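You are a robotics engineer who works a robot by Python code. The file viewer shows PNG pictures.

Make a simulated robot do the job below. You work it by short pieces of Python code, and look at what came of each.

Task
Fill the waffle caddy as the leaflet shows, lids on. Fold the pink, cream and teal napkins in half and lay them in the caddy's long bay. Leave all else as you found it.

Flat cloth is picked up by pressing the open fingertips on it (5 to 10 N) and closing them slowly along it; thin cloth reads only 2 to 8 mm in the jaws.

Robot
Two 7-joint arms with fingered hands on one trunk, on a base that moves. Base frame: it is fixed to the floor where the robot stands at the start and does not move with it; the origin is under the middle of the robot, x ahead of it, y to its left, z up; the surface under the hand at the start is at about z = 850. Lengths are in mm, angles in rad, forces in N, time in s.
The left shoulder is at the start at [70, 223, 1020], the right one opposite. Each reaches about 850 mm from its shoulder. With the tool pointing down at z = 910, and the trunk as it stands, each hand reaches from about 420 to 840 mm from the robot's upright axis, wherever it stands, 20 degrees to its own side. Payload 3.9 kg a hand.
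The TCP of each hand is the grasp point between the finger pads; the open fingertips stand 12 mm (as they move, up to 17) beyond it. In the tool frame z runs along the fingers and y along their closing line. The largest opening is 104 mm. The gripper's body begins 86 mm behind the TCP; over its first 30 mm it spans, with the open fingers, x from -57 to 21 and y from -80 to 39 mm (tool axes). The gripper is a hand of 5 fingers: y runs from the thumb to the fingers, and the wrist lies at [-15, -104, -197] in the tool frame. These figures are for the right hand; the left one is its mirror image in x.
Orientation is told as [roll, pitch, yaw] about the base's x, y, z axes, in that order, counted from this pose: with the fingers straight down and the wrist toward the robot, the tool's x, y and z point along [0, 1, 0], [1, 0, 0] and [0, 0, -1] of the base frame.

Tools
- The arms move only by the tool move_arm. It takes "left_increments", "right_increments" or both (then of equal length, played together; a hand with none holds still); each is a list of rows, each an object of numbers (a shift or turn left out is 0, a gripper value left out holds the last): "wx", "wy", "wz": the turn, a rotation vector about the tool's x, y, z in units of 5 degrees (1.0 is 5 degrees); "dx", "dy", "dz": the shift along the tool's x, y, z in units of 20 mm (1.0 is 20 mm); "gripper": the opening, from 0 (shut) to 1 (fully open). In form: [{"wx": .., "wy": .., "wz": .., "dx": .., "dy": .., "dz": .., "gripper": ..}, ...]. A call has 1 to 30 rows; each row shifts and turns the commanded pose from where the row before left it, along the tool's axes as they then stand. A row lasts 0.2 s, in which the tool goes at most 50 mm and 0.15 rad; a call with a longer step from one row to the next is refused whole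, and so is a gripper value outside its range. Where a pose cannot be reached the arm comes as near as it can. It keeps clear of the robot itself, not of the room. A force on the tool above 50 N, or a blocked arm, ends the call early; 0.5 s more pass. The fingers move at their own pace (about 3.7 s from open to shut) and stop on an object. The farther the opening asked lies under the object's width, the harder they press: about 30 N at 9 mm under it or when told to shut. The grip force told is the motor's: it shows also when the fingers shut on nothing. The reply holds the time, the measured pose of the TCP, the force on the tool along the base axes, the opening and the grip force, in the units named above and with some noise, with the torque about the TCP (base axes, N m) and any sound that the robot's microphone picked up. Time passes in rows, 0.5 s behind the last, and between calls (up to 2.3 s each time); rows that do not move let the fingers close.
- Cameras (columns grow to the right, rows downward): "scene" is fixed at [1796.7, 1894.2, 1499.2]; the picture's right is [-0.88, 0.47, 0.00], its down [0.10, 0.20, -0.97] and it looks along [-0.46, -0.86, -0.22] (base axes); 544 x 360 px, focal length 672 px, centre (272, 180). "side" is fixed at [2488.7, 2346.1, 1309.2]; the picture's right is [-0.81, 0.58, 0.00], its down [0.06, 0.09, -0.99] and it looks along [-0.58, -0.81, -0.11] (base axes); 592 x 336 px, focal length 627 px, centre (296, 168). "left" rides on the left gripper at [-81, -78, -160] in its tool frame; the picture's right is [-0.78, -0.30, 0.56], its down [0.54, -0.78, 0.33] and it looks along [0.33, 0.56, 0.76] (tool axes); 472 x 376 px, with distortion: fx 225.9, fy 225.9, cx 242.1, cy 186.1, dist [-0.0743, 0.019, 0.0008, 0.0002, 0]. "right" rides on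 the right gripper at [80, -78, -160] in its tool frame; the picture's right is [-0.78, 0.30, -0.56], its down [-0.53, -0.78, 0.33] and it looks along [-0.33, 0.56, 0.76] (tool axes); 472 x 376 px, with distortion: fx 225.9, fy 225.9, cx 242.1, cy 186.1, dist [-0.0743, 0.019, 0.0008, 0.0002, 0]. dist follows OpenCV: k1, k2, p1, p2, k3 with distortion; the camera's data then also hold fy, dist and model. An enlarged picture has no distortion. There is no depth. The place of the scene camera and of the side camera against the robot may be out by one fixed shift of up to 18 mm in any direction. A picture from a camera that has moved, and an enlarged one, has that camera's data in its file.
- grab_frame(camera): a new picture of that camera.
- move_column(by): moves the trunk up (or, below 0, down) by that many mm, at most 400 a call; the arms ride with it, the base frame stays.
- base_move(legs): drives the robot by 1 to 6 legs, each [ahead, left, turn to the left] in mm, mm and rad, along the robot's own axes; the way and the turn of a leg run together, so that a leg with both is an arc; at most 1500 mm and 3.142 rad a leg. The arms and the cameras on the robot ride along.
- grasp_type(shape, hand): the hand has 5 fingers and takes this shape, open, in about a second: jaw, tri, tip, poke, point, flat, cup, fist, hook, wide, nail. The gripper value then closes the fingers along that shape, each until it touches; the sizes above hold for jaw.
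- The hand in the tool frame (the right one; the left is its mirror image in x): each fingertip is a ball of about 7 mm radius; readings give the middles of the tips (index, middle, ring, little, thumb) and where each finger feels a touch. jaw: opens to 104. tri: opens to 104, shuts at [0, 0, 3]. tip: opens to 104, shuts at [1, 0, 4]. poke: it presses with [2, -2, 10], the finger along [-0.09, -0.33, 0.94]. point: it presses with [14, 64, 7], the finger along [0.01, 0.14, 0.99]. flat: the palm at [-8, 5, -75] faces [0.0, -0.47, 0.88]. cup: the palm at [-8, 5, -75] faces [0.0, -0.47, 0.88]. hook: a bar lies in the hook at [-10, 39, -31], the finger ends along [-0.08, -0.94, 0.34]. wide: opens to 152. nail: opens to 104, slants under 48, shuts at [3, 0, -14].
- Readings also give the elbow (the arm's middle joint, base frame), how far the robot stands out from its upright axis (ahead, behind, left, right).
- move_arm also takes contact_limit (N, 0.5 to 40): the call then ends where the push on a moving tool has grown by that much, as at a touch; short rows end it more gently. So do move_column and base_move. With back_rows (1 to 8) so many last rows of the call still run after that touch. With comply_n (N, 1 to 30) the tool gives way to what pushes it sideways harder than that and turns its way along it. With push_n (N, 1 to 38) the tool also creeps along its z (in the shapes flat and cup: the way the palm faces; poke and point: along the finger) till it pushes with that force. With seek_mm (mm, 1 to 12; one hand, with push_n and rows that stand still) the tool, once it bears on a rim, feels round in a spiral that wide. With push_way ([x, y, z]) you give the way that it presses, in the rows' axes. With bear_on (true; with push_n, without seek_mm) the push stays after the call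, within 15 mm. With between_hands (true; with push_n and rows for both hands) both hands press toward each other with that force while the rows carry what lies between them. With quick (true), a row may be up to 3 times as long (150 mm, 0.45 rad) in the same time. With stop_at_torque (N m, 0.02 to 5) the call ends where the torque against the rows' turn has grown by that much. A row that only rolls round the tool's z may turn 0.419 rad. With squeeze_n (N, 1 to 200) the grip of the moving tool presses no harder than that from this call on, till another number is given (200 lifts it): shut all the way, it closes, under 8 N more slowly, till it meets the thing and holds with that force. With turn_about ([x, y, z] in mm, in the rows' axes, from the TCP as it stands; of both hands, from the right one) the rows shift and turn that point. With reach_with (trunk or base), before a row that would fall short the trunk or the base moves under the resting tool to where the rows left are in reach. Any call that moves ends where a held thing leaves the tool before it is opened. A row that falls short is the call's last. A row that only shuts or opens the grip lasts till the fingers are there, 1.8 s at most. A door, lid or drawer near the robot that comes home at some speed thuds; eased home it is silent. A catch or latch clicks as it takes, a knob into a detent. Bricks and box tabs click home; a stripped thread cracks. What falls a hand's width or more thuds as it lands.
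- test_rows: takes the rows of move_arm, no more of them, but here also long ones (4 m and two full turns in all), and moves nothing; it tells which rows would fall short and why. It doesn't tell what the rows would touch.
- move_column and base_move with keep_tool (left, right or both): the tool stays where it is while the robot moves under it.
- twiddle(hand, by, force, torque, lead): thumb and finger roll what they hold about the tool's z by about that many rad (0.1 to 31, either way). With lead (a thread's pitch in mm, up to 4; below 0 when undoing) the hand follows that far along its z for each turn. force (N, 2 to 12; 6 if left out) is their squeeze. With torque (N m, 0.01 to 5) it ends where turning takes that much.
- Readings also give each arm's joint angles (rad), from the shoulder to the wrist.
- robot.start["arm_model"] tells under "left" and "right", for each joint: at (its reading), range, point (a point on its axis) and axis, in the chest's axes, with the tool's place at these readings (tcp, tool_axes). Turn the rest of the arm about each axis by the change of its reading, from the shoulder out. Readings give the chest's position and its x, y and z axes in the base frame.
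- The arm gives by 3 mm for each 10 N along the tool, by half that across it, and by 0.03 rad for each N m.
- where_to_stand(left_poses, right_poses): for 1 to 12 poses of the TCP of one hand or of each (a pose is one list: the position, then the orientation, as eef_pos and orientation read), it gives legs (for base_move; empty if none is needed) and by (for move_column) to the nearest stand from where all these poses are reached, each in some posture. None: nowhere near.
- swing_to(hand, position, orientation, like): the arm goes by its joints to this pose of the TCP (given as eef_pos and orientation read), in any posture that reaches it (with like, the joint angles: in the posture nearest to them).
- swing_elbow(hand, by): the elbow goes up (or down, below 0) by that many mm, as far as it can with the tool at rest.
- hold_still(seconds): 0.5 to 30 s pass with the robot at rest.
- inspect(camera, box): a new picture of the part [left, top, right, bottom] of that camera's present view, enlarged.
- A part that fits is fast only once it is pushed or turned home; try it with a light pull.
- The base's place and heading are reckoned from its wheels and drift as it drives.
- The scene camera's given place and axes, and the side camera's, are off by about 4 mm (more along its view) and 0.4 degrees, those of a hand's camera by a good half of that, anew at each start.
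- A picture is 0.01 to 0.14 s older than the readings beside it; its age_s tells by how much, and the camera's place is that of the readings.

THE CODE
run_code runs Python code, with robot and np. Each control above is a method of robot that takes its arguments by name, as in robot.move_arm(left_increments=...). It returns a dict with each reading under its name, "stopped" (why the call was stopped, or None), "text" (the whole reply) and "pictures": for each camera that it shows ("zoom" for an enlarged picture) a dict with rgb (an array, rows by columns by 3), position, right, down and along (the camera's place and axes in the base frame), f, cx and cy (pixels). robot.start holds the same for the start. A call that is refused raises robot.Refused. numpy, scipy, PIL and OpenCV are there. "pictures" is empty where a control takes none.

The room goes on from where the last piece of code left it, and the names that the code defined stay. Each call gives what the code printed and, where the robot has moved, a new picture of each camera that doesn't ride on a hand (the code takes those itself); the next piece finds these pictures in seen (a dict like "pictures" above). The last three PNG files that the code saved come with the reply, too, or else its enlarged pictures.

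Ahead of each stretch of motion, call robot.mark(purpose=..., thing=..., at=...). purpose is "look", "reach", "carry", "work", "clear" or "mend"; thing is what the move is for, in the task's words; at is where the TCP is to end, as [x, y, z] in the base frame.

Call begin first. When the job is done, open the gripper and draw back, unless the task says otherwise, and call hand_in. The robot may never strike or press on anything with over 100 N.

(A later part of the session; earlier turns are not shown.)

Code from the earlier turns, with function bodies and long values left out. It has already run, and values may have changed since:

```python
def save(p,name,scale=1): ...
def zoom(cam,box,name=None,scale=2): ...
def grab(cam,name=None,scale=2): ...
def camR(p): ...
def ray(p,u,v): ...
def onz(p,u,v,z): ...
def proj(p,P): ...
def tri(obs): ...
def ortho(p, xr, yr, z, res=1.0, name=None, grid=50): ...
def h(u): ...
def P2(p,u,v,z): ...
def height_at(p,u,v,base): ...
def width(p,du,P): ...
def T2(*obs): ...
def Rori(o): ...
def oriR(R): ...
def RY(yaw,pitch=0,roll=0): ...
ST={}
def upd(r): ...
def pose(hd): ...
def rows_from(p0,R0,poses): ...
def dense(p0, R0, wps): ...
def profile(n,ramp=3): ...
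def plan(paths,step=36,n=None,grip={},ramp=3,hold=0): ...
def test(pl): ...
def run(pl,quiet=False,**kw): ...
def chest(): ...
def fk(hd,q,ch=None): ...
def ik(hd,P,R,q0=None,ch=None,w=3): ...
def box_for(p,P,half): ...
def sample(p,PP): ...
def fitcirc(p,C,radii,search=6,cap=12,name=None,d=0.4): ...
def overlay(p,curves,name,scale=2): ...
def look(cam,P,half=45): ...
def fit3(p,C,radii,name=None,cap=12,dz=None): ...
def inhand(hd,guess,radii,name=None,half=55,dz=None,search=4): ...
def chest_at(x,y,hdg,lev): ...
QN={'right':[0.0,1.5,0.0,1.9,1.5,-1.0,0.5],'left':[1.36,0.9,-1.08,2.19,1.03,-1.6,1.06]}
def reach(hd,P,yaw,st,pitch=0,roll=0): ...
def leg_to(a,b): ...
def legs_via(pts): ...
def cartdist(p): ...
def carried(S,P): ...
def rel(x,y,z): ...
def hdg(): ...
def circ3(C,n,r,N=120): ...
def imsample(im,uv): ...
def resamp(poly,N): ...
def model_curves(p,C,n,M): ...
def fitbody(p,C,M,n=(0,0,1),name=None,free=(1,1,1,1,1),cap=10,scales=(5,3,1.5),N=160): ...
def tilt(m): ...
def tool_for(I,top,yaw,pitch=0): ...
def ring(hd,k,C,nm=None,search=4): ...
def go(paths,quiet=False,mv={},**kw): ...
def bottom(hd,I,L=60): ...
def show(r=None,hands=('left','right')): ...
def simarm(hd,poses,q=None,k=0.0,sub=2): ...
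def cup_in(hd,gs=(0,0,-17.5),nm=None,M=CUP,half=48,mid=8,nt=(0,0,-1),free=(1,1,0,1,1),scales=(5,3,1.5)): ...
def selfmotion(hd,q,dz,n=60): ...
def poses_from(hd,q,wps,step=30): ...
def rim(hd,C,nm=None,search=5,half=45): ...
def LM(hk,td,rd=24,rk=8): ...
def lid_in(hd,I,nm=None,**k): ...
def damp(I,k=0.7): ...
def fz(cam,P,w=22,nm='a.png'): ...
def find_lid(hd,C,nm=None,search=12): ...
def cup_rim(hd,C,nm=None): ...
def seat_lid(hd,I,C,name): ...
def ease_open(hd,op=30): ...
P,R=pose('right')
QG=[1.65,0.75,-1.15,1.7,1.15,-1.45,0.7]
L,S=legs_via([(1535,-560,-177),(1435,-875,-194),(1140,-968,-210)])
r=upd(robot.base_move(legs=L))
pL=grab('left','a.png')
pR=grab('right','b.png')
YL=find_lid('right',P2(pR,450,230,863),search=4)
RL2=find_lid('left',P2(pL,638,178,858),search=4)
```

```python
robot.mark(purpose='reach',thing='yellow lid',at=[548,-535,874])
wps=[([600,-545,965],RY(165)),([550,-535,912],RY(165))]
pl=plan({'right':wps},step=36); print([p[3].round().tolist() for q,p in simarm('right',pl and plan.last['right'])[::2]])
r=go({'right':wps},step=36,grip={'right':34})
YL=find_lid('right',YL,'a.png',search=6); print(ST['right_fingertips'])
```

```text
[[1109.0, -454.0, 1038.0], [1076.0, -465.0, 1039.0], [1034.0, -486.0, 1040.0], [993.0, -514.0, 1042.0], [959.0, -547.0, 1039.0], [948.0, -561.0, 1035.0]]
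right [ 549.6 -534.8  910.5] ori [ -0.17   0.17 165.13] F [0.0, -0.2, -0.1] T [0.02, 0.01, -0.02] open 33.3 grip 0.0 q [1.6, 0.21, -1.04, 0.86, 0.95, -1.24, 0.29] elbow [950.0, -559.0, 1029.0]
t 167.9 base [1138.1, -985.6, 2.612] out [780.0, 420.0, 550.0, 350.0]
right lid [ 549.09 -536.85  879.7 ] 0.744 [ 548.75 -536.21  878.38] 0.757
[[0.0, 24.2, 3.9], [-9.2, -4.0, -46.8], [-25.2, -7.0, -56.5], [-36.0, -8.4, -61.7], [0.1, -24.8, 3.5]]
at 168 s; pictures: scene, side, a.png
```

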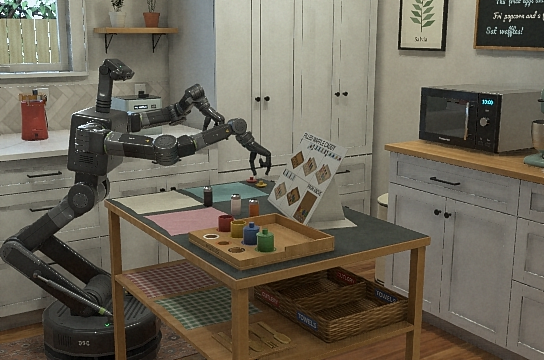

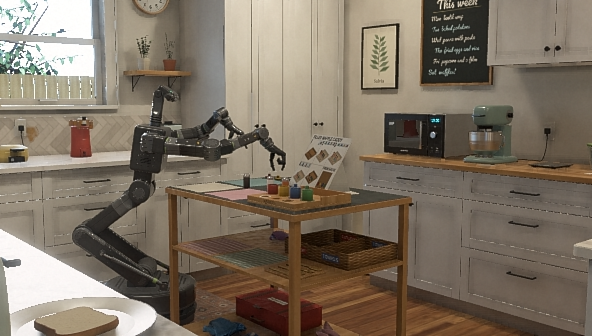

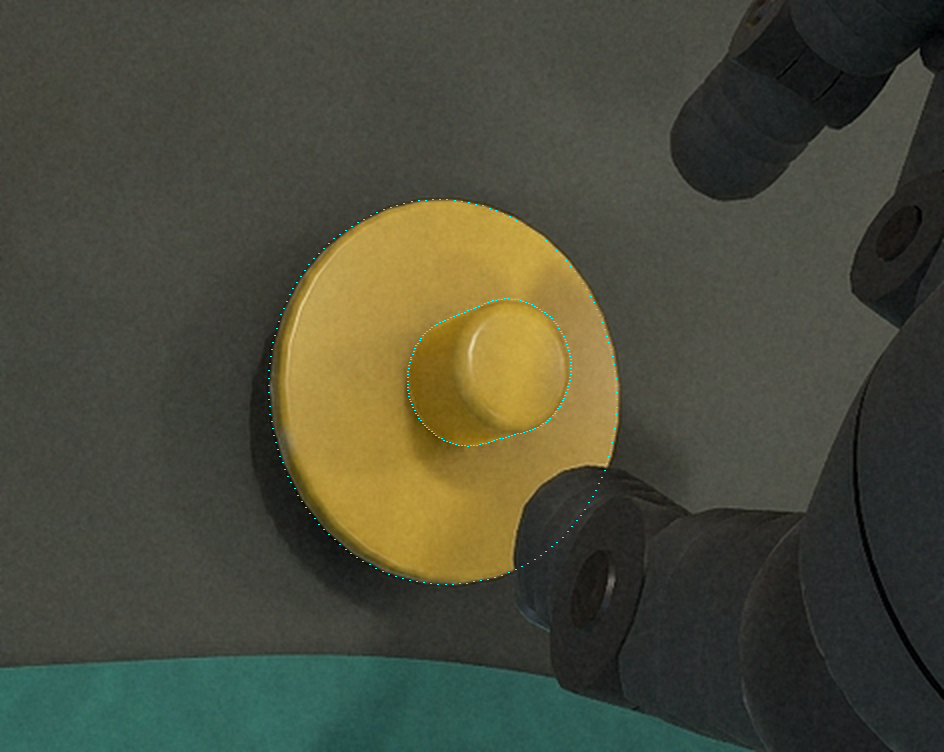

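```python
R=RY(165); P=np.array([548.9,-536.5,0])-R@[0.6,-1.2,0]; P[2]=874.5
r=go({'right':[(P+[0,0,18],R),(P,R)]},step=14,grip={'right':28},quiet=True)
r=upd(robot.move_arm(right_increments=[dict(gripper=0.0)],squeeze_n=12)); show(r,['right']); print(ST['right_fingertips'])
IR=damp(lid_in('right',((0.8,-1.3,-4),(0,0,-1)),nm='a.png'))
assert ST['right_finger_force']>4 and 7<ST['right_opening']<15
robot.mark(purpose='reach',thing='red lid (left hand); the right hand lifts the yellow lid',at=[546,-632,874])
P0,R0_=pose('right')
r=go({'right':[(P0+[0,0,40],R0_),(P0+[90,15,100],RY(168)),(rel(490,-235,995),RY(170))],'left':[([590,-850,1000],RY(135)),([552,-680,960],RY(139)),([547,-633,912],RY(140))]},step=36,grip={'left':34})
RL=find_lid('left',[545,-632],'b.png',search=6); print(ST['left_fingertips'])
```

```text
right_mean force : [0.2, -0.01, -0.14]
   right_touch : [[1.4, 7.1, 3.4], None, None, None, [0.4, -8.3, 2.5]]
right [ 547.7 -535.4  874.9] ori [  0.11  -0.29 165.13] F [0.2, 0.0, -0.2] T [-0.02, 0.05, 0.0] open 13.3 grip 12.1 q [1.53, 0.22, -1.05, 0.88, 0.92, -1.17, 0.3] elbow [954.0, -558.0, 1008.0]
t 173.4 base [1138.1, -985.6, 2.612] out [780.0, 420.0, 550.0, 360.0]
[[1.1, 10.9, 4.7], [-9.1, -2.9, -53.1], [-25.5, -7.2, -61.1], [-35.4, -7.8, -66.3], [-0.2, -13.0, 1.8]]
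right in hand: top [ 1.   -1.17 -4.  ] axis(tool) [-0.34  0.28] world top [ 548.6  -536.66  878.9 ] tilt [ 0.49 -0.37] 0.69
   right_touch : [[0.8, 8.1, 4.1], None, None, None, [1.0, -7.6, 2.9]]
right [ 834.3 -536.   994.5] ori [  0.     0.23 169.6 ] F [0.0, 0.2, -0.9] T [-0.03, 0.05, 0.01] open 13.3 grip 11.6 q [1.45, 0.99, -0.77, 2.03, 1.31, -1.61, 0.55] elbow [1173.0, -442.0, 1023.0]
left [ 548.5 -631.5  910.8] ori [ -0.11   0.11 140.09] F [-0.2, 0.1, 0.2] T [-0.02, -0.04, -0.01] open 36.1 grip 0.0 q [1.68, 0.12, -1.33, 1.04, 0.98, -1.27, 0.75] elbow [684.0, -1004.0, 1053.0]
t 177.7 base [1138.1, -985.6, 2.612] out [730.0, 420.0, 320.0, 570.0]
left lid [ 545.54 -632.22  874.5 ] 0.679 [ 545.31 -632.25  874.05] 0.68
[[-0.7, 24.0, 2.7], [9.3, -4.2, -46.5], [24.2, -6.7, -55.1], [36.3, -8.2, -61.8], [-0.2, -25.2, 3.1]]
at 178 s; pictures: scene, side, a.png, b.png
```

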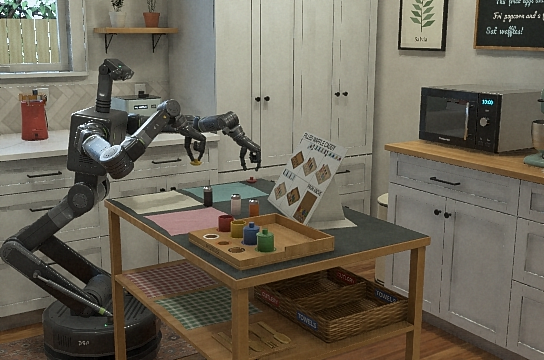

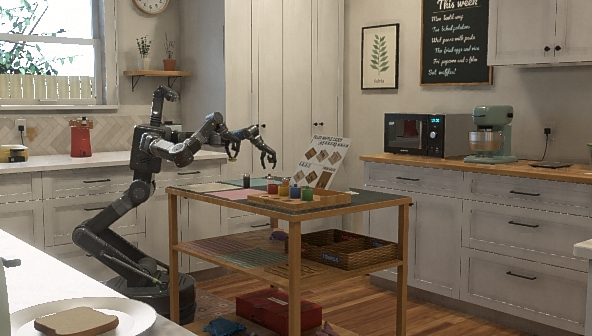

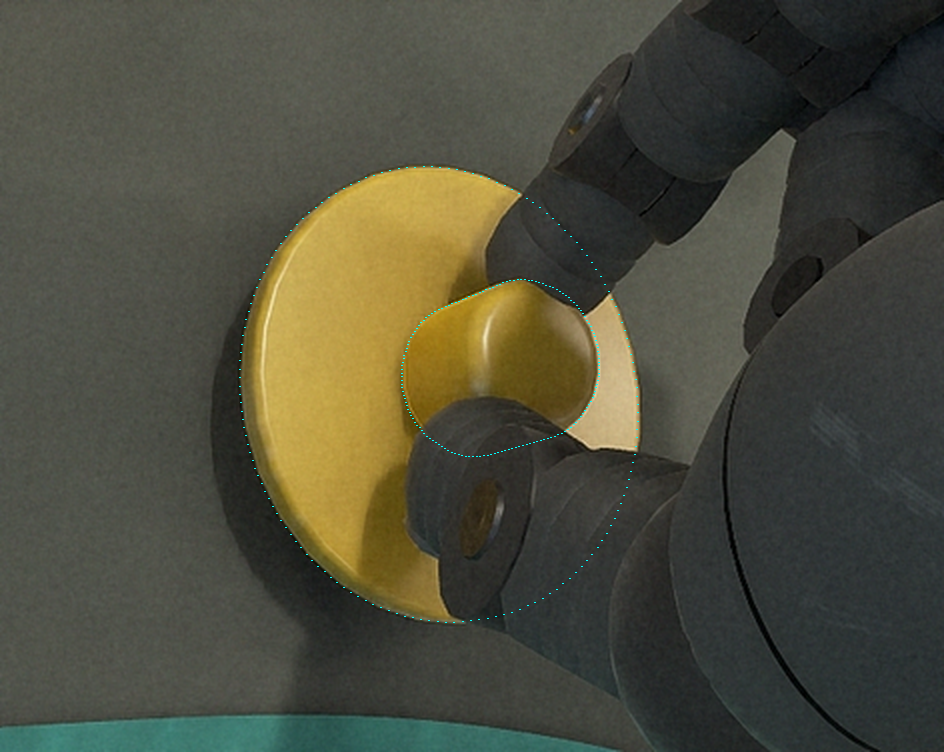

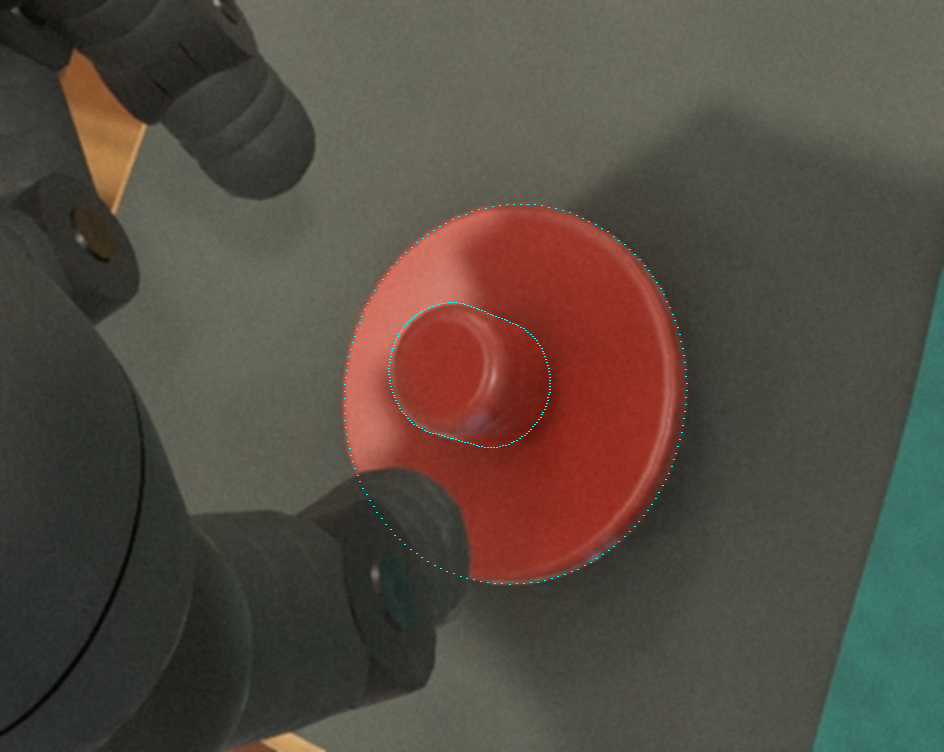

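```python
R=RY(140); P=np.array([545.45,-632.25,0])-R@[1.4,0,0]; P[2]=874.5
r=go({'left':[(P+[0,0,18],R),(P,R)]},step=14,grip={'left':28},quiet=True)
r=upd(robot.move_arm(left_increments=[dict(gripper=0.0)],squeeze_n=12)); show(r,['left']); print(ST['left_fingertips'])
IL=damp(lid_in('left',((1.4,0,0.3),(0,0,-1)),nm='a.png'))
res=[]
for lev in (35,100):
  for y in (-20,50,120):
    x=1096+(398-y)*0.095+340; hh=-175; st=(x,y,hh,lev); ms=[]
    for hd,n,P_,ya in [('left','red',[971,63,940],-20),('right','yellow',[962,139,940],20),('left','white',[824,-195,905],-10),('left','black',[868,-348,905],0),('right','orange',[799,-100,905],30),('left','whole',[1039,108,915],-35),('right','ohole',[1031,184,915],20),('left','bhole',[1023,260,915],-50),('right','bhole',[1023,260,915],20),('right','white',[824,-195,905],35)]:
        q,e,m=reach(hd,P_,hh+ya,st); ms.append(round(float(m if e<1 else -e/100),2))
    print(st,ms)
```

```text
left_mean force : [-0.27, 0.07, 0.17]
   left_touch : [[-2.5, 6.6, 4.3], None, None, None, [-0.5, -7.8, 3.1]]
left [ 545.9 -631.1  874.9] ori [  0.23  -0.11 139.69] F [-0.3, 0.1, 0.1] T [-0.03, -0.04, -0.01] open 10.7 grip 12.5 q [1.62, 0.13, -1.34, 1.04, 0.94, -1.22, 0.76] elbow [684.0, -1006.0, 1033.0]
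t 180.4 base [1138.1, -985.6, 2.612] out [730.0, 420.0, 320.0, 570.0]
[[-3.7, 11.0, 3.8], [8.7, -3.3, -53.5], [24.8, -6.5, -61.7], [36.1, -8.1, -66.8], [0.9, -12.6, 3.5]]
left in hand: top [-0.15 -0.35  0.29] axis(tool) [-0.09  0.39] world top [ 546.26 -631.21  874.61] tilt [ 0.48 -0.22] 0.628
(1475.71, -20, -175, 35) [0.45, 0.43, 0.69, 0.68, 0.54, 0.42, 0.18, 0.0, 0.28, 0.32]
(1469.06, 50, -175, 35) [0.45, 0.43, 0.72, 0.75, 0.36, 0.45, 0.15, 0.23, 0.18, 0.0]
(1462.41, 120, -175, 35) [0.45, 0.45, 0.76, 0.8, 0.05, 0.37, 0.18, 0.44, 0.15, -0.41]
(1475.71, -20, -175, 100) [0.46, 0.48, 0.84, 0.85, 0.49, 0.42, 0.23, -0.02, 0.33, 0.24]
(1469.06, 50, -175, 100) [0.52, 0.48, 0.88, 0.92, 0.28, 0.57, 0.21, 0.23, 0.24, -0.14]
(1462.41, 120, -175, 100) [0.55, 0.54, 0.92, 0.97, -0.12, 0.43, 0.24, 0.44, 0.21, -0.54]
at 180 s; pictures: scene, side, a.png
```

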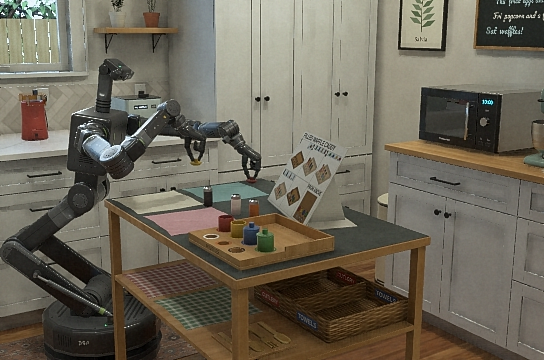

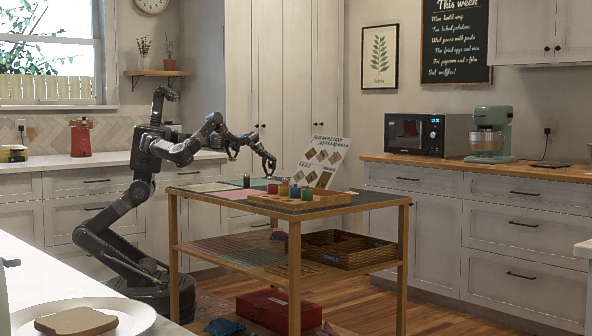

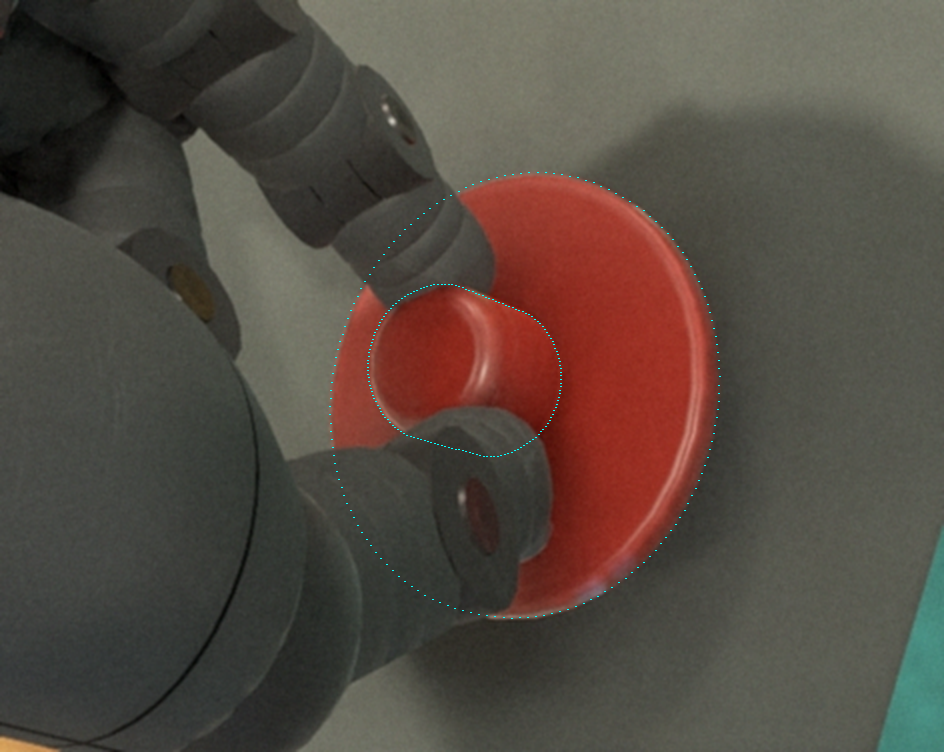

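```python
robot.mark(purpose='carry',thing='red lid and yellow lid',at=[971,63,941])
P0,R0_=pose('left')
r=go({'left':[(P0+[0,0,40],R0_),(P0+[60,-50,100],RY(138)),(rel(520,130,995),RY(135))]},step=36); print(ST['left_fingertips'])
for st in ((1505,40,-175,35),(1505,80,-175,35),(1500,90,-170,35)):
    ms=[];hh=st[2]
    for hd,n,P_,ya in [('left','red',[971,63,940],-20),('right','yellow',[962,139,940],20),('left','white',[824,-195,905],-10),('left','black',[868,-348,905],0),('right','orange',[799,-100,905],30),('left','whole',[1039,108,915],-35),('right','ohole',[1031,184,915],30),('left','bhole',[1023,260,915],-45)]:
        q,e,m=reach(hd,P_,hh+ya,st); ms.append(round(float(m if e<1 else -e/100),2))
    print(st,ms)
L,S=legs_via([(1450,-885,-194),(1550,-560,-177),(1500,80,-173)])
print(L,min(cartdist(s) for s in S))
```

```text
left_touch : [[-3.3, 8.1, 4.2], None, None, None, [-1.0, -8.0, 3.4]]
left [ 625.  -835.2  994.7] ori [ -0.29   0.   134.87] F [-0.3, 0.1, -0.2] T [-0.03, -0.04, -0.02] open 10.7 grip 12.2 q [1.74, 0.74, -1.17, 1.94, 1.22, -1.55, 0.89] elbow [653.0, -1200.0, 1074.0]
t 183.1 base [1138.1, -985.6, 2.612] out [560.0, 420.0, 500.0, 570.0]
[[-3.6, 12.8, 4.4], [8.9, -2.1, -57.8], [25.2, -4.7, -64.2], [37.5, -5.6, -70.3], [-1.2, -12.9, 2.9]]
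(1505, 40, -175, 35) [0.46, 0.56, 0.76, 0.76, 0.25, 0.51, 0.31, 0.17]
(1505, 80, -175, 35) [0.47, 0.54, 0.78, 0.79, -0.07, 0.52, 0.32, 0.29]
(1500, 90, -170, 35) [0.45, 0.52, 0.78, 0.79, 0.25, 0.5, 0.26, 0.2]
[[-251.72493080110158, -211.58387684535043, 0.285246558310587], [-68.64125643389191, -334.31328601838146, 0.2967059728390353], [-5.971152991517716, -642.0527729454095, 0.06981317007977417]] 338.5376462544305
at 183 s; pictures: scene, side
```

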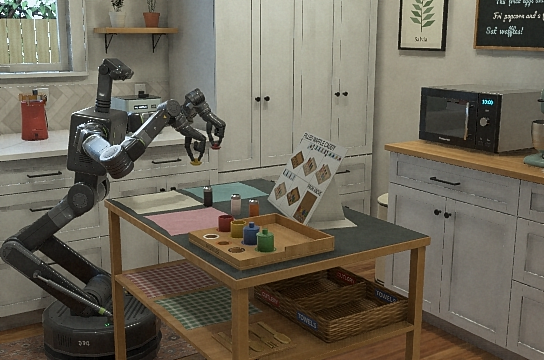

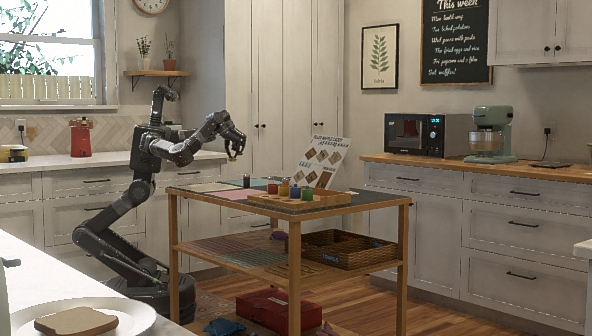

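```python
L,S=legs_via([(1450,-885,-194),(1550,-560,-177),(1495,70,-173)])
r=upd(robot.base_move(legs=L)); show(r); print(ST['left_fingertips'],ST['right_fingertips'])
pL=grab('left','a.png');pR=grab('right','b.png')
```

```text
left_touch : [[-0.1, 7.5, 4.3], None, None, None, [-0.4, -7.8, 3.4]]
   right_touch : [[1.6, 6.3, 3.4], None, None, None, [1.1, -7.6, 3.0]]
left [ 998.7 -107.9  992.9] ori [ -0.11  -0.11 171.77] F [-0.1, 0.1, -0.4] T [0.0, -0.01, 0.0] open 8.6 grip 11.8 q [1.74, 0.73, -1.17, 1.94, 1.22, -1.56, 0.89] elbow [1238.0, -384.0, 1075.0]
right [989.4 256.5 993.1] ori [   0.      0.23 -153.9 ] F [0.1, 0.3, -0.8] T [-0.07, 0.03, 0.01] open 12.5 grip 12.0 q [1.46, 0.98, -0.77, 2.02, 1.31, -1.62, 0.55] elbow [1204.0, 534.0, 1025.0]
t 190.9 base [1500.2, 77.3, -3.033] out [560.0, 420.0, 500.0, 570.0]
[[-0.9, 11.7, 3.7], [8.4, -3.7, -58.3], [25.2, -4.7, -64.2], [37.5, -5.6, -70.3], [0.4, -11.9, 3.2]] [[1.5, 10.5, 4.0], [-8.1, -2.2, -59.1], [-25.1, -5.2, -64.6], [-36.8, -6.0, -70.8], [1.1, -13.3, 3.0]]
at 191 s; pictures: scene, side, a.png, b.png
```

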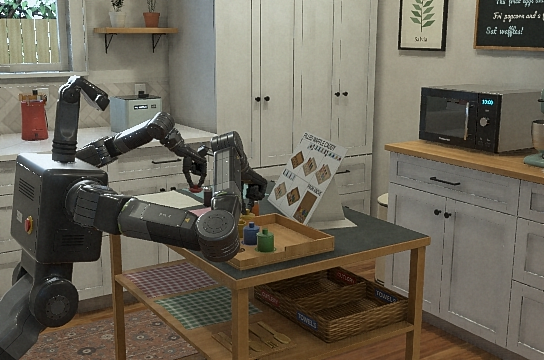

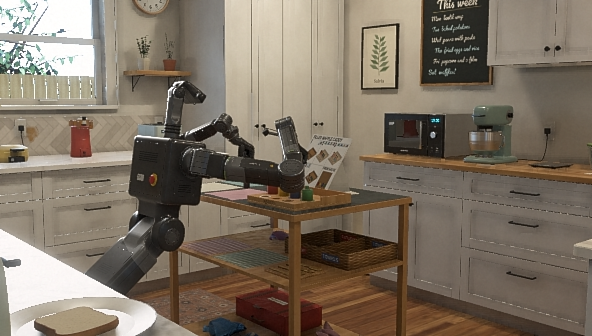

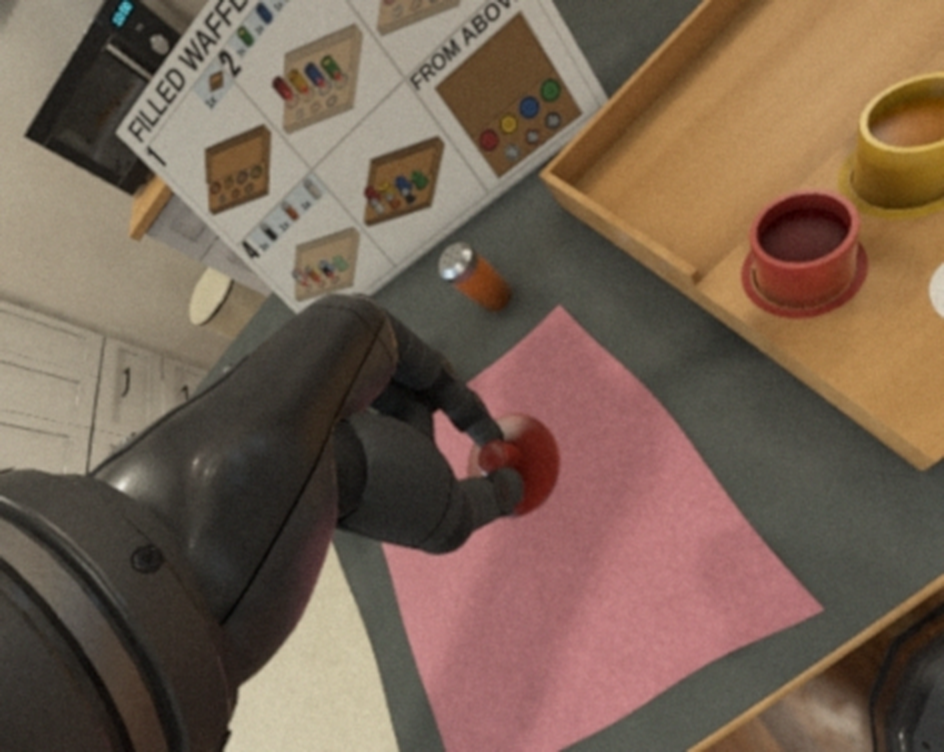

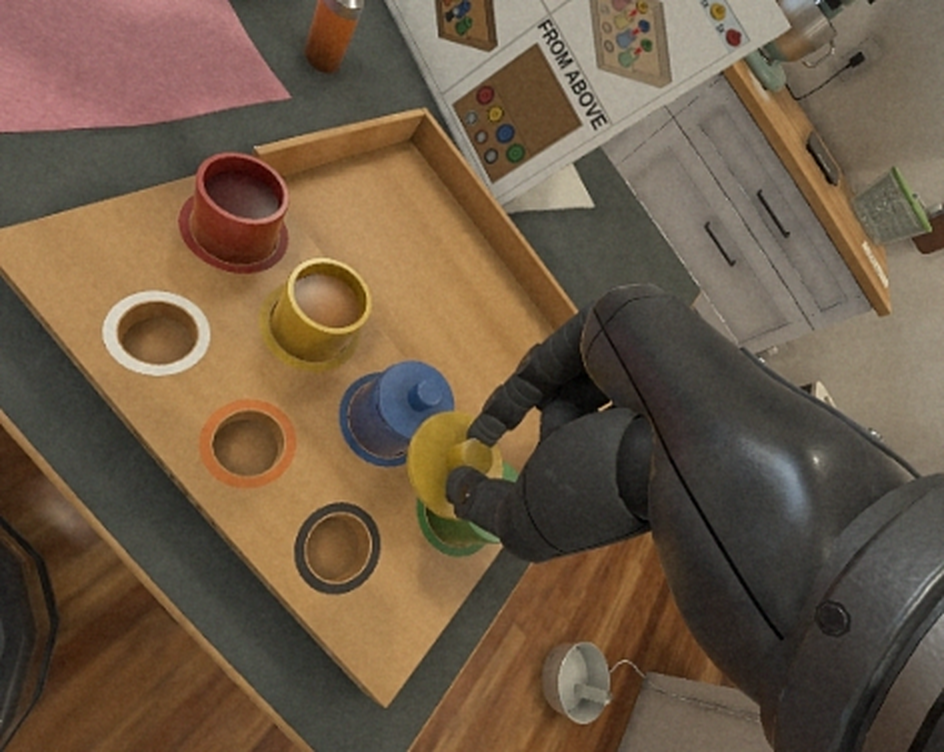

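```python
CY,s=rim('right',P2(pR,329,296,924.7),search=3); CR,s2=rim('left',P2(pL,806,228,919.5),search=3); print(CY,s,CR,s2)
HR={}
for k,(u,v) in dict(white=(156,332),orange=(248,443),black=(337,547)).items():
    HR[k],s=ring('right',k,P2(pR,u,v,884.7),search=3); print(k,HR[k],s,fit3(look('right',HR[k],48),HR[k],[24.6]))
IR=damp(lid_in('right',IR)); IL=damp(lid_in('left',IL))
robot.mark(purpose='carry',thing='yellow lid',at=[CY[0],CY[1],941])
P,R=tool_for(IR,[CY[0],CY[1],924.7+27+12],-154)
r=go({'right':[(P+[3,20,22],R),(P,R)]},step=28)
C=cup_rim('right',CY,'a.png'); IR=damp(lid_in('right',IR,'b.png')); print(bottom('right',IR,21))
```

```text
[962.35 146.75 924.7 ] 0.89 [969.75  70.37 919.5 ] 0.78
white [1039.22  114.51  884.7 ] 0.91 (array([1039.03,  114.13,  883.71]), np.float64(0.909))
orange [1033.78  190.55  884.7 ] 0.71 (array([1033.45,  190.43,  883.36]), np.float64(0.734))
black [1028.31  266.56  884.7 ] 0.92 (array([1027.68,  266.95,  882.72]), np.float64(0.921))
right in hand: top [ 1.07 -1.24 -4.  ] axis(tool) [-0.53  1.56] world top [990.98 256.08 997.1 ] tilt [1.43 0.11] 0.639
left in hand: top [ 0.08 -0.12  0.29] axis(tool) [1.82 0.58] world top [ 998.8  -108.    992.61] tilt [0.93 1.59] 0.585
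   right_touch : [[1.1, 6.9, 4.1], None, None, None, [1.1, -8.4, 3.4]]
right [960.6 147.5 961.8] ori [   0.23    0.97 -154.01] F [0.0, 0.2, -0.7] T [-0.06, 0.01, 0.0] open 12.2 grip 11.5 q [1.48, 0.66, -0.92, 1.91, 1.1, -1.63, 0.7] elbow [1140.0, 451.0, 1010.0]
t 193.7 base [1500.2, 77.3, -3.033] out [580.0, 420.0, 500.0, 490.0]
right rim [963.21 148.21 924.7 ] 0.55 [963.41 148.15 924.7 ] 0.52
right in hand: top [ 0.8  -1.21 -4.  ] axis(tool) [-1.34  1.47] world top [961.97 147.29 965.82] tilt [ 0.93 -0.78] 0.604
(array([961.64, 147.57, 944.83]), array([ 0.36, -0.61]))
at 194 s; pictures: scene, side, a.png, b.png
```

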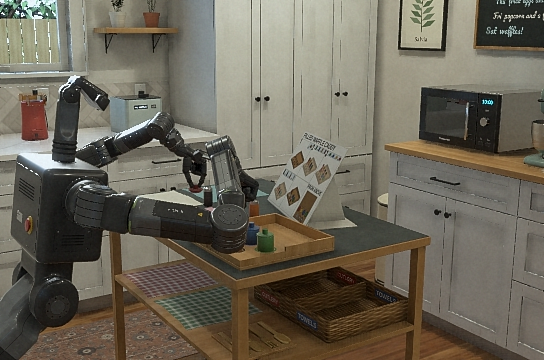

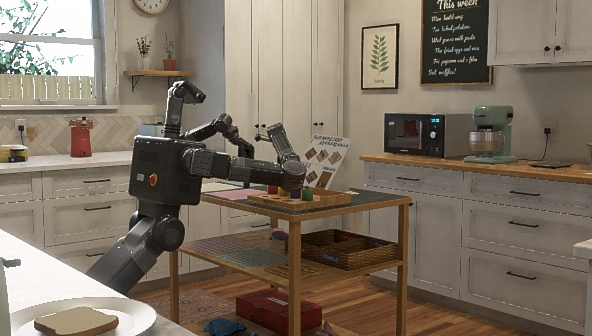

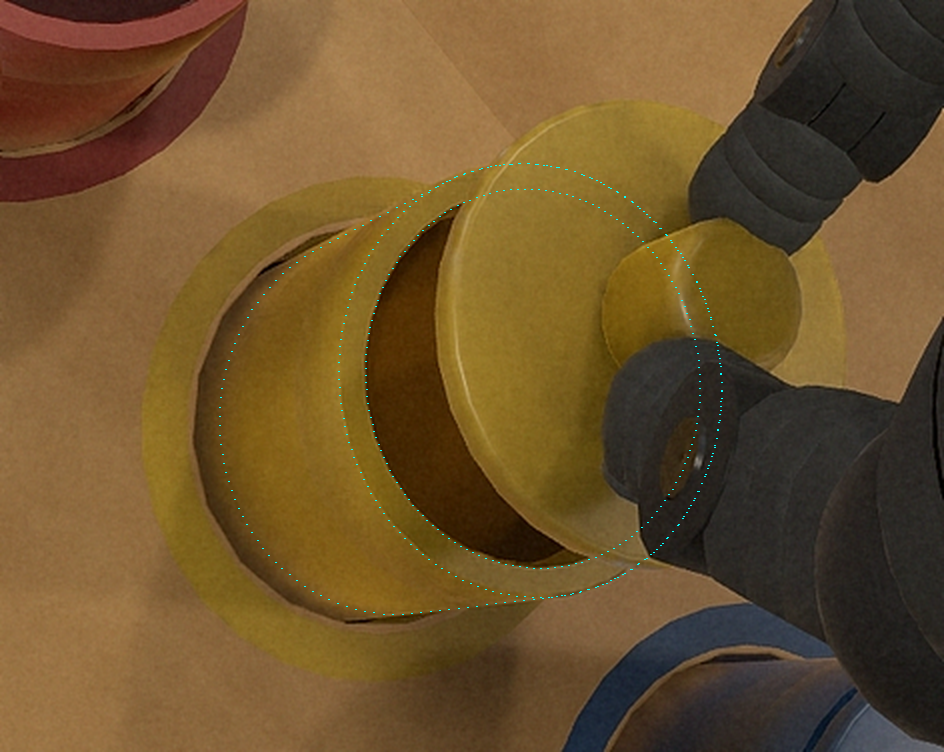

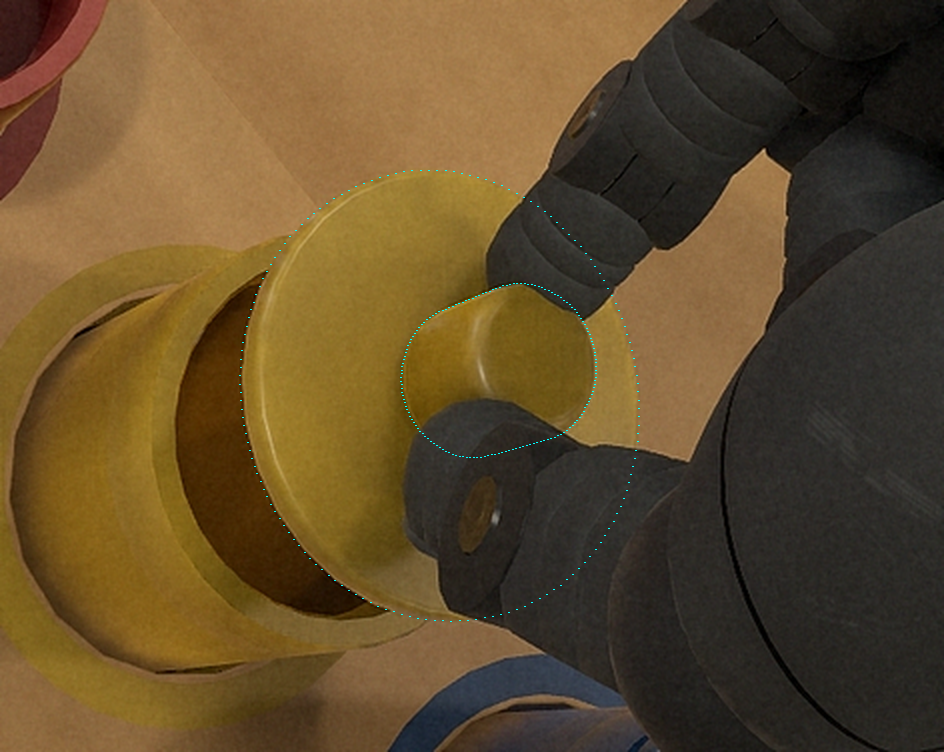

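```python
r=seat_lid('right',IR,C,'yellow lid'); lid_in('right',IR,'a.png')
assert ST['right_eef_pos'][2]<942.5
robot.mark(purpose='clear',thing='yellow lid',at=[970,310,1000])
ease_open('right',30)
robot.mark(purpose='carry',thing='red lid',at=[CR[0],CR[1],941])
P0,R0_=pose('right'); P,R=tool_for(IL,[CR[0],CR[1],919.5+27+12],166)
r=go({'right':[(P0+[0,0,35],R0_),(P0+[5,50,62],RY(-154)),([975,330,1005],RY(-154))],'left':[(P+[5,-40,28],R),(P,R)]},step=32)
C=cup_rim('left',CR,'b.png'); IL=damp(lid_in('left',IL,'c.png')); print(bottom('left',IL,21))
```

```text
right_mean force : [1.02, 0.81, 12.71]
   right_touch : [[1.9, 6.9, 3.0], None, None, None, [-0.5, -9.4, 1.7]]
right [962.7 147.1 939.9] ori [   0.52    0.57 -154.01] F [1.7, 1.0, 14.0] T [-0.03, -0.02, 0.0] open 15.1 grip 12.3 q [1.43, 0.68, -0.94, 1.93, 1.06, -1.59, 0.7] elbow [1146.0, 456.0, 997.0]
t 197.0 base [1500.2, 77.3, -3.033] out [580.0, 420.0, 500.0, 490.0]
expected z 940.6721519942396
right in hand: top [-0.8  -0.54 -4.03] axis(tool) [0.29 2.02] world top [962.78 148.07 943.92] tilt [0.95 1.36] 0.556
   right_touch : [[-0.2, 7.3, 3.1], None, None, None, [0.6, -8.0, 2.1]]
right [962.6 147.1 940.9] ori [   0.29    1.03 -154.01] F [-0.4, 0.4, 3.1] T [-0.05, 0.04, -0.01] open 15.3 grip 12.0 q [1.44, 0.68, -0.94, 1.93, 1.06, -1.6, 0.7] elbow [1145.0, 455.0, 998.0]
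t 197.7 base [1500.2, 77.3, -3.033] out [580.0, 420.0, 500.0, 490.0]
   right_mean force : [-0.05, 0.05, 0.82]
right [963.1 147.8 939.5] ori [   0.29    1.09 -154.01] F [0.2, 0.3, -0.4] T [-0.07, 0.05, 0.0] open 31.2 grip 0.0 q [1.43, 0.68, -0.94, 1.94, 1.06, -1.6, 0.7] elbow [1146.0, 456.0, 998.0]
t 199.3 base [1500.2, 77.3, -3.033] out [580.0, 420.0, 500.0, 490.0]
   left_touch : [[-0.6, 8.0, 3.6], None, None, None, [-0.4, -8.1, 3.4]]
right [ 974.7  330.  1005.2] ori [   0.23    0.   -154.01] F [0.0, 0.1, -0.2] T [-0.03, 0.0, -0.01] open 28.6 grip 0.1 q [1.41, 1.12, -0.68, 1.91, 1.4, -1.58, 0.33] elbow [1240.0, 562.0, 1029.0]
left [970.2  71.9 960.2] ori [ -1.2    0.29 166.1 ] F [-0.3, 0.0, -0.1] T [-0.02, -0.06, -0.01] open 8.6 grip 11.8 q [1.74, 0.25, -1.28, 1.68, 1.07, -1.52, 1.03] elbow [1157.0, -250.0, 1072.0]
t 202.5 base [1500.2, 77.3, -3.033] out [580.0, 420.0, 350.0, 590.0]
left rim [969.84  68.66 919.5 ] 0.54 [969.88  68.72 919.5 ] 0.488
left in hand: top [-0.45  0.1   0.3 ] axis(tool) [ 1.5  -0.32] world top [970.21  72.37 959.91] tilt [-0.51  0.43] 0.591
(array([970.4 ,  72.22, 938.91]), array([-0.53, -0.03]))
at 203 s; pictures: scene, side, a.png, b.png, c.png
```

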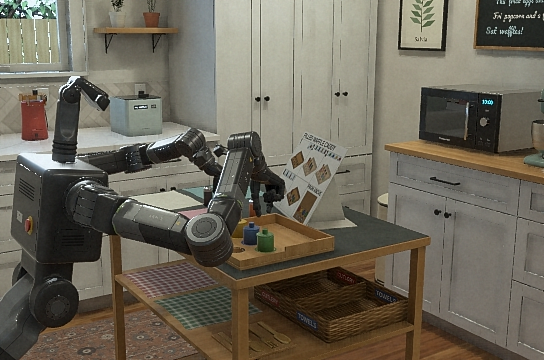

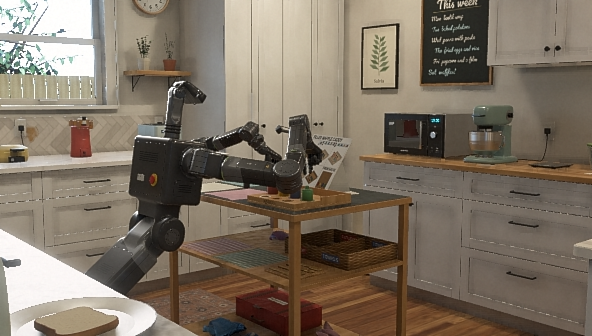

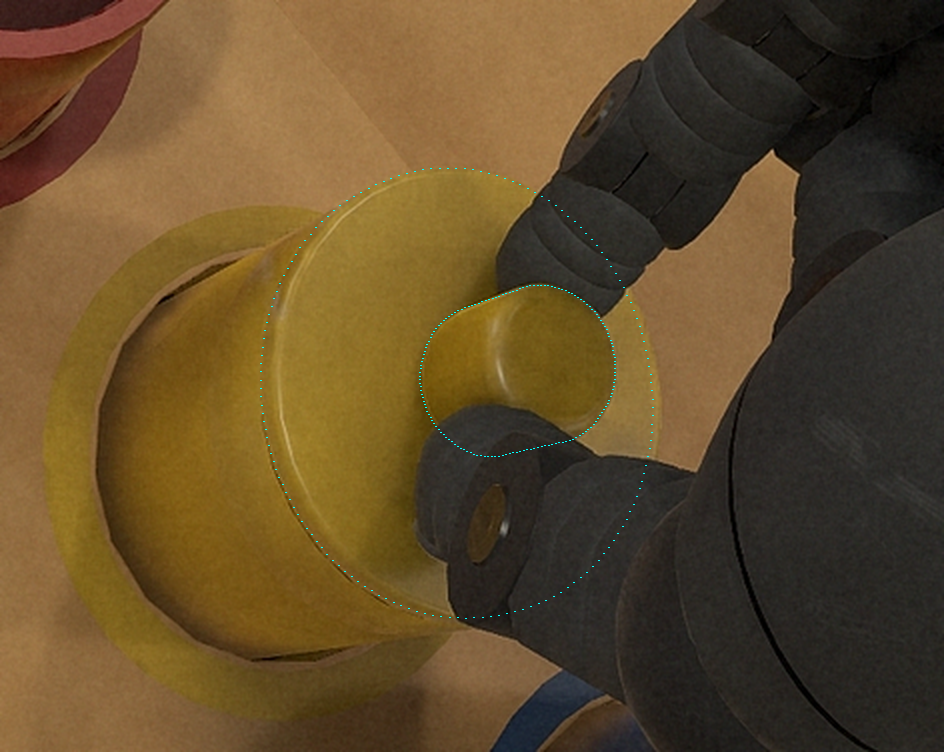

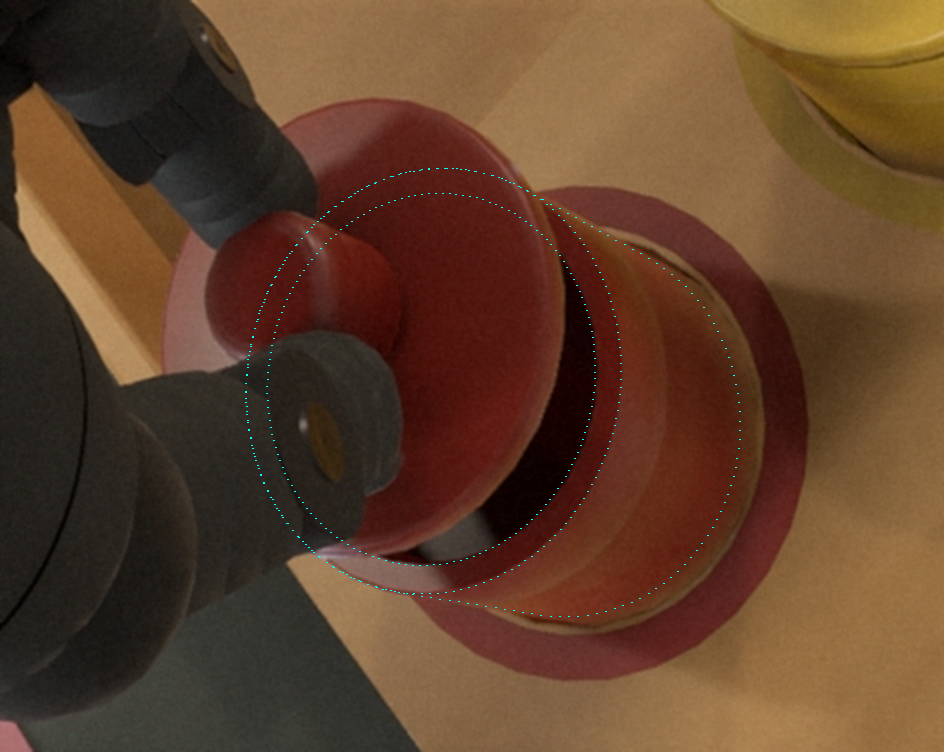

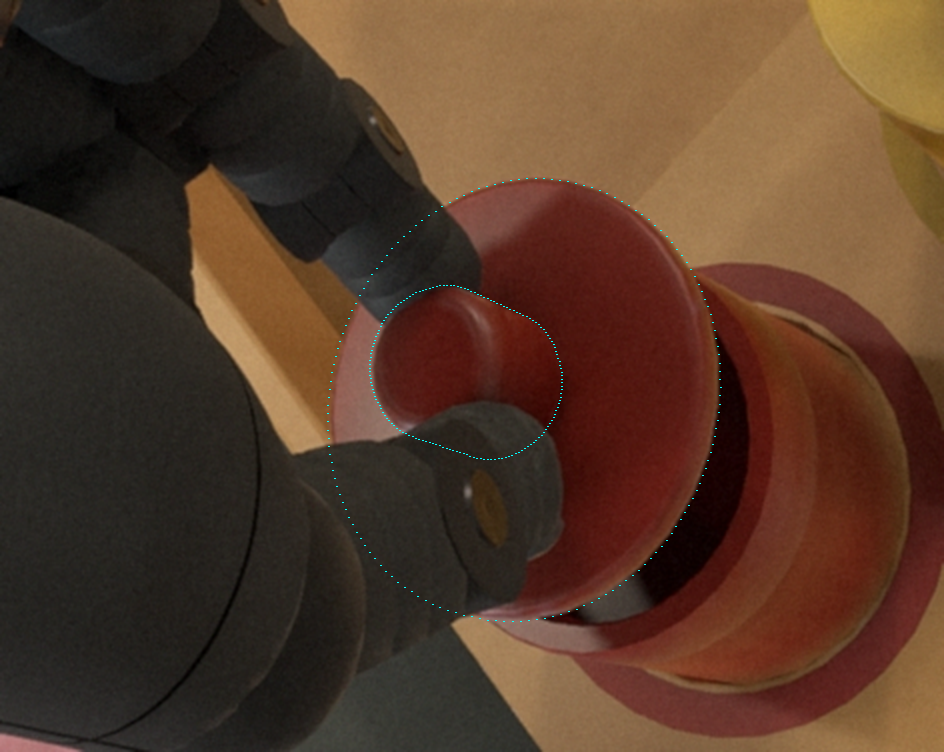

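```python
r=seat_lid('left',IL,C,'red lid'); lid_in('left',IL,'a.png')
assert ST['left_eef_pos'][2]<942.5
robot.mark(purpose='clear',thing='red lid',at=[960,0,1000])
ease_open('left',30)
save(look('left',[970,69,925],45),'b.png',2)
for yaw in (20,30,40):
    for pit in (0,-8):
        print(yaw,pit,ik('right',np.array([799,-97,908.]),RY(-173.8+yaw,pit),QG,w=6),ik('right',np.array([1034,190,920.]),RY(-173.8+yaw,pit),QG,w=6)[1:])
for yaw in (-30,-40,-50): print(yaw,ik('left',np.array([1028,265,920.]),RY(-173.8+yaw),QG,w=6))
```

```text
left_mean force : [1.24, 0.1, 11.99]
   left_touch : [[-1.3, 8.9, 4.3], None, None, None, [-1.3, -7.3, 3.3]]
left [969.1  68.8 940.4] ori [ -1.43  -0.23 165.99] F [1.7, -0.1, 15.0] T [-0.01, -0.03, 0.0] open 9.1 grip 12.1 q [1.7, 0.27, -1.3, 1.7, 1.02, -1.49, 1.03] elbow [1159.0, -255.0, 1058.0]
t 205.2 base [1500.2, 77.3, -3.033] out [580.0, 420.0, 350.0, 590.0]
expected z 939.7918989783296
left in hand: top [-0.46 -0.33  0.3 ] axis(tool) [3.37 0.41] world top [969.53  69.18 940.11] tilt [1.09 1.72] 0.566
   left_touch : [[-0.8, 8.6, 3.5], None, None, None, [0.7, -7.1, 2.9]]
left [969.   68.8 941.5] ori [ -1.2    0.23 166.1 ] F [-0.1, -0.1, 3.3] T [0.0, -0.01, -0.01] open 9.1 grip 11.7 q [1.7, 0.27, -1.3, 1.7, 1.03, -1.5, 1.03] elbow [1158.0, -254.0, 1059.0]
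t 206.0 base [1500.2, 77.3, -3.033] out [580.0, 420.0, 350.0, 590.0]
   left_mean force : [-0.18, 0.05, 1.28]
left [969.5  68.5 940.3] ori [ -1.2    0.29 166.1 ] F [-0.1, 0.0, 0.2] T [-0.01, -0.03, -0.01] open 30.2 grip 0.0 q [1.7, 0.27, -1.3, 1.7, 1.03, -1.5, 1.03] elbow [1158.0, -254.0, 1059.0]
t 207.6 base [1500.2, 77.3, -3.033] out [580.0, 420.0, 350.0, 590.0]
20 0 (array([ 1.8 , -0.3 , -1.54,  0.3 ,  1.4 , -1.01,  0.29]), np.float64(0.5941490609444104), np.float64(0.10126557543480358)) (np.float64(0.03074748520795542), np.float64(0.26174086400728))
20 -8 (array([ 1.76, -0.1 , -1.54,  0.73,  1.16, -0.93,  0.61]), np.float64(0.034250430487280346), np.float64(0.30636121979588504)) (np.float64(0.04470329138440745), np.float64(0.16363577532949503))
30 0 (array([ 1.79, -0.31, -1.52,  0.21,  1.55, -0.99,  0.  ]), np.float64(1.4829805027932392), np.float64(0.08952466888562421)) (np.float64(0.025212208631991005), np.float64(0.2976847656151258))
30 -8 (array([ 1.76, -0.07, -1.53,  0.7 ,  1.33, -0.87,  0.33]), np.float64(0.030526518771906652), np.float64(0.32926227160232596)) (np.float64(0.03848187079711951), np.float64(0.208399806577666))
40 0 (array([ 1.79, -0.31, -1.48,  0.15,  1.67, -1.  , -0.27]), np.float64(6.265605140274629), np.float64(0.08659240684984992)) (np.float64(0.017587264057106686), np.float64(0.3455009873229766))
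40 -8 (array([ 1.75, -0.08, -1.51,  0.61,  1.54, -0.84, -0.01]), np.float64(0.038552560072564544), np.float64(0.3211480023581947)) (np.float64(0.02959211406233909), np.float64(0.2685198436421339))
-30 (array([ 1.89, -0.23, -1.56,  1.4 ,  1.14, -1.3 ,  1.19]), np.float64(0.03940422423167383), np.float64(0.17285600446873664))
-40 (array([ 1.88, -0.19, -1.56,  1.42,  1.19, -1.2 ,  1.01]), np.float64(0.03311650901073173), np.float64(0.21473228097192226))
-50 (array([ 1.87, -0.15, -1.56,  1.41,  1.27, -1.1 ,  0.8 ]), np.float64(0.028462493684578212), np.float64(0.24725011705428565))
at 208 s; pictures: scene, side, a.png, b.png
```

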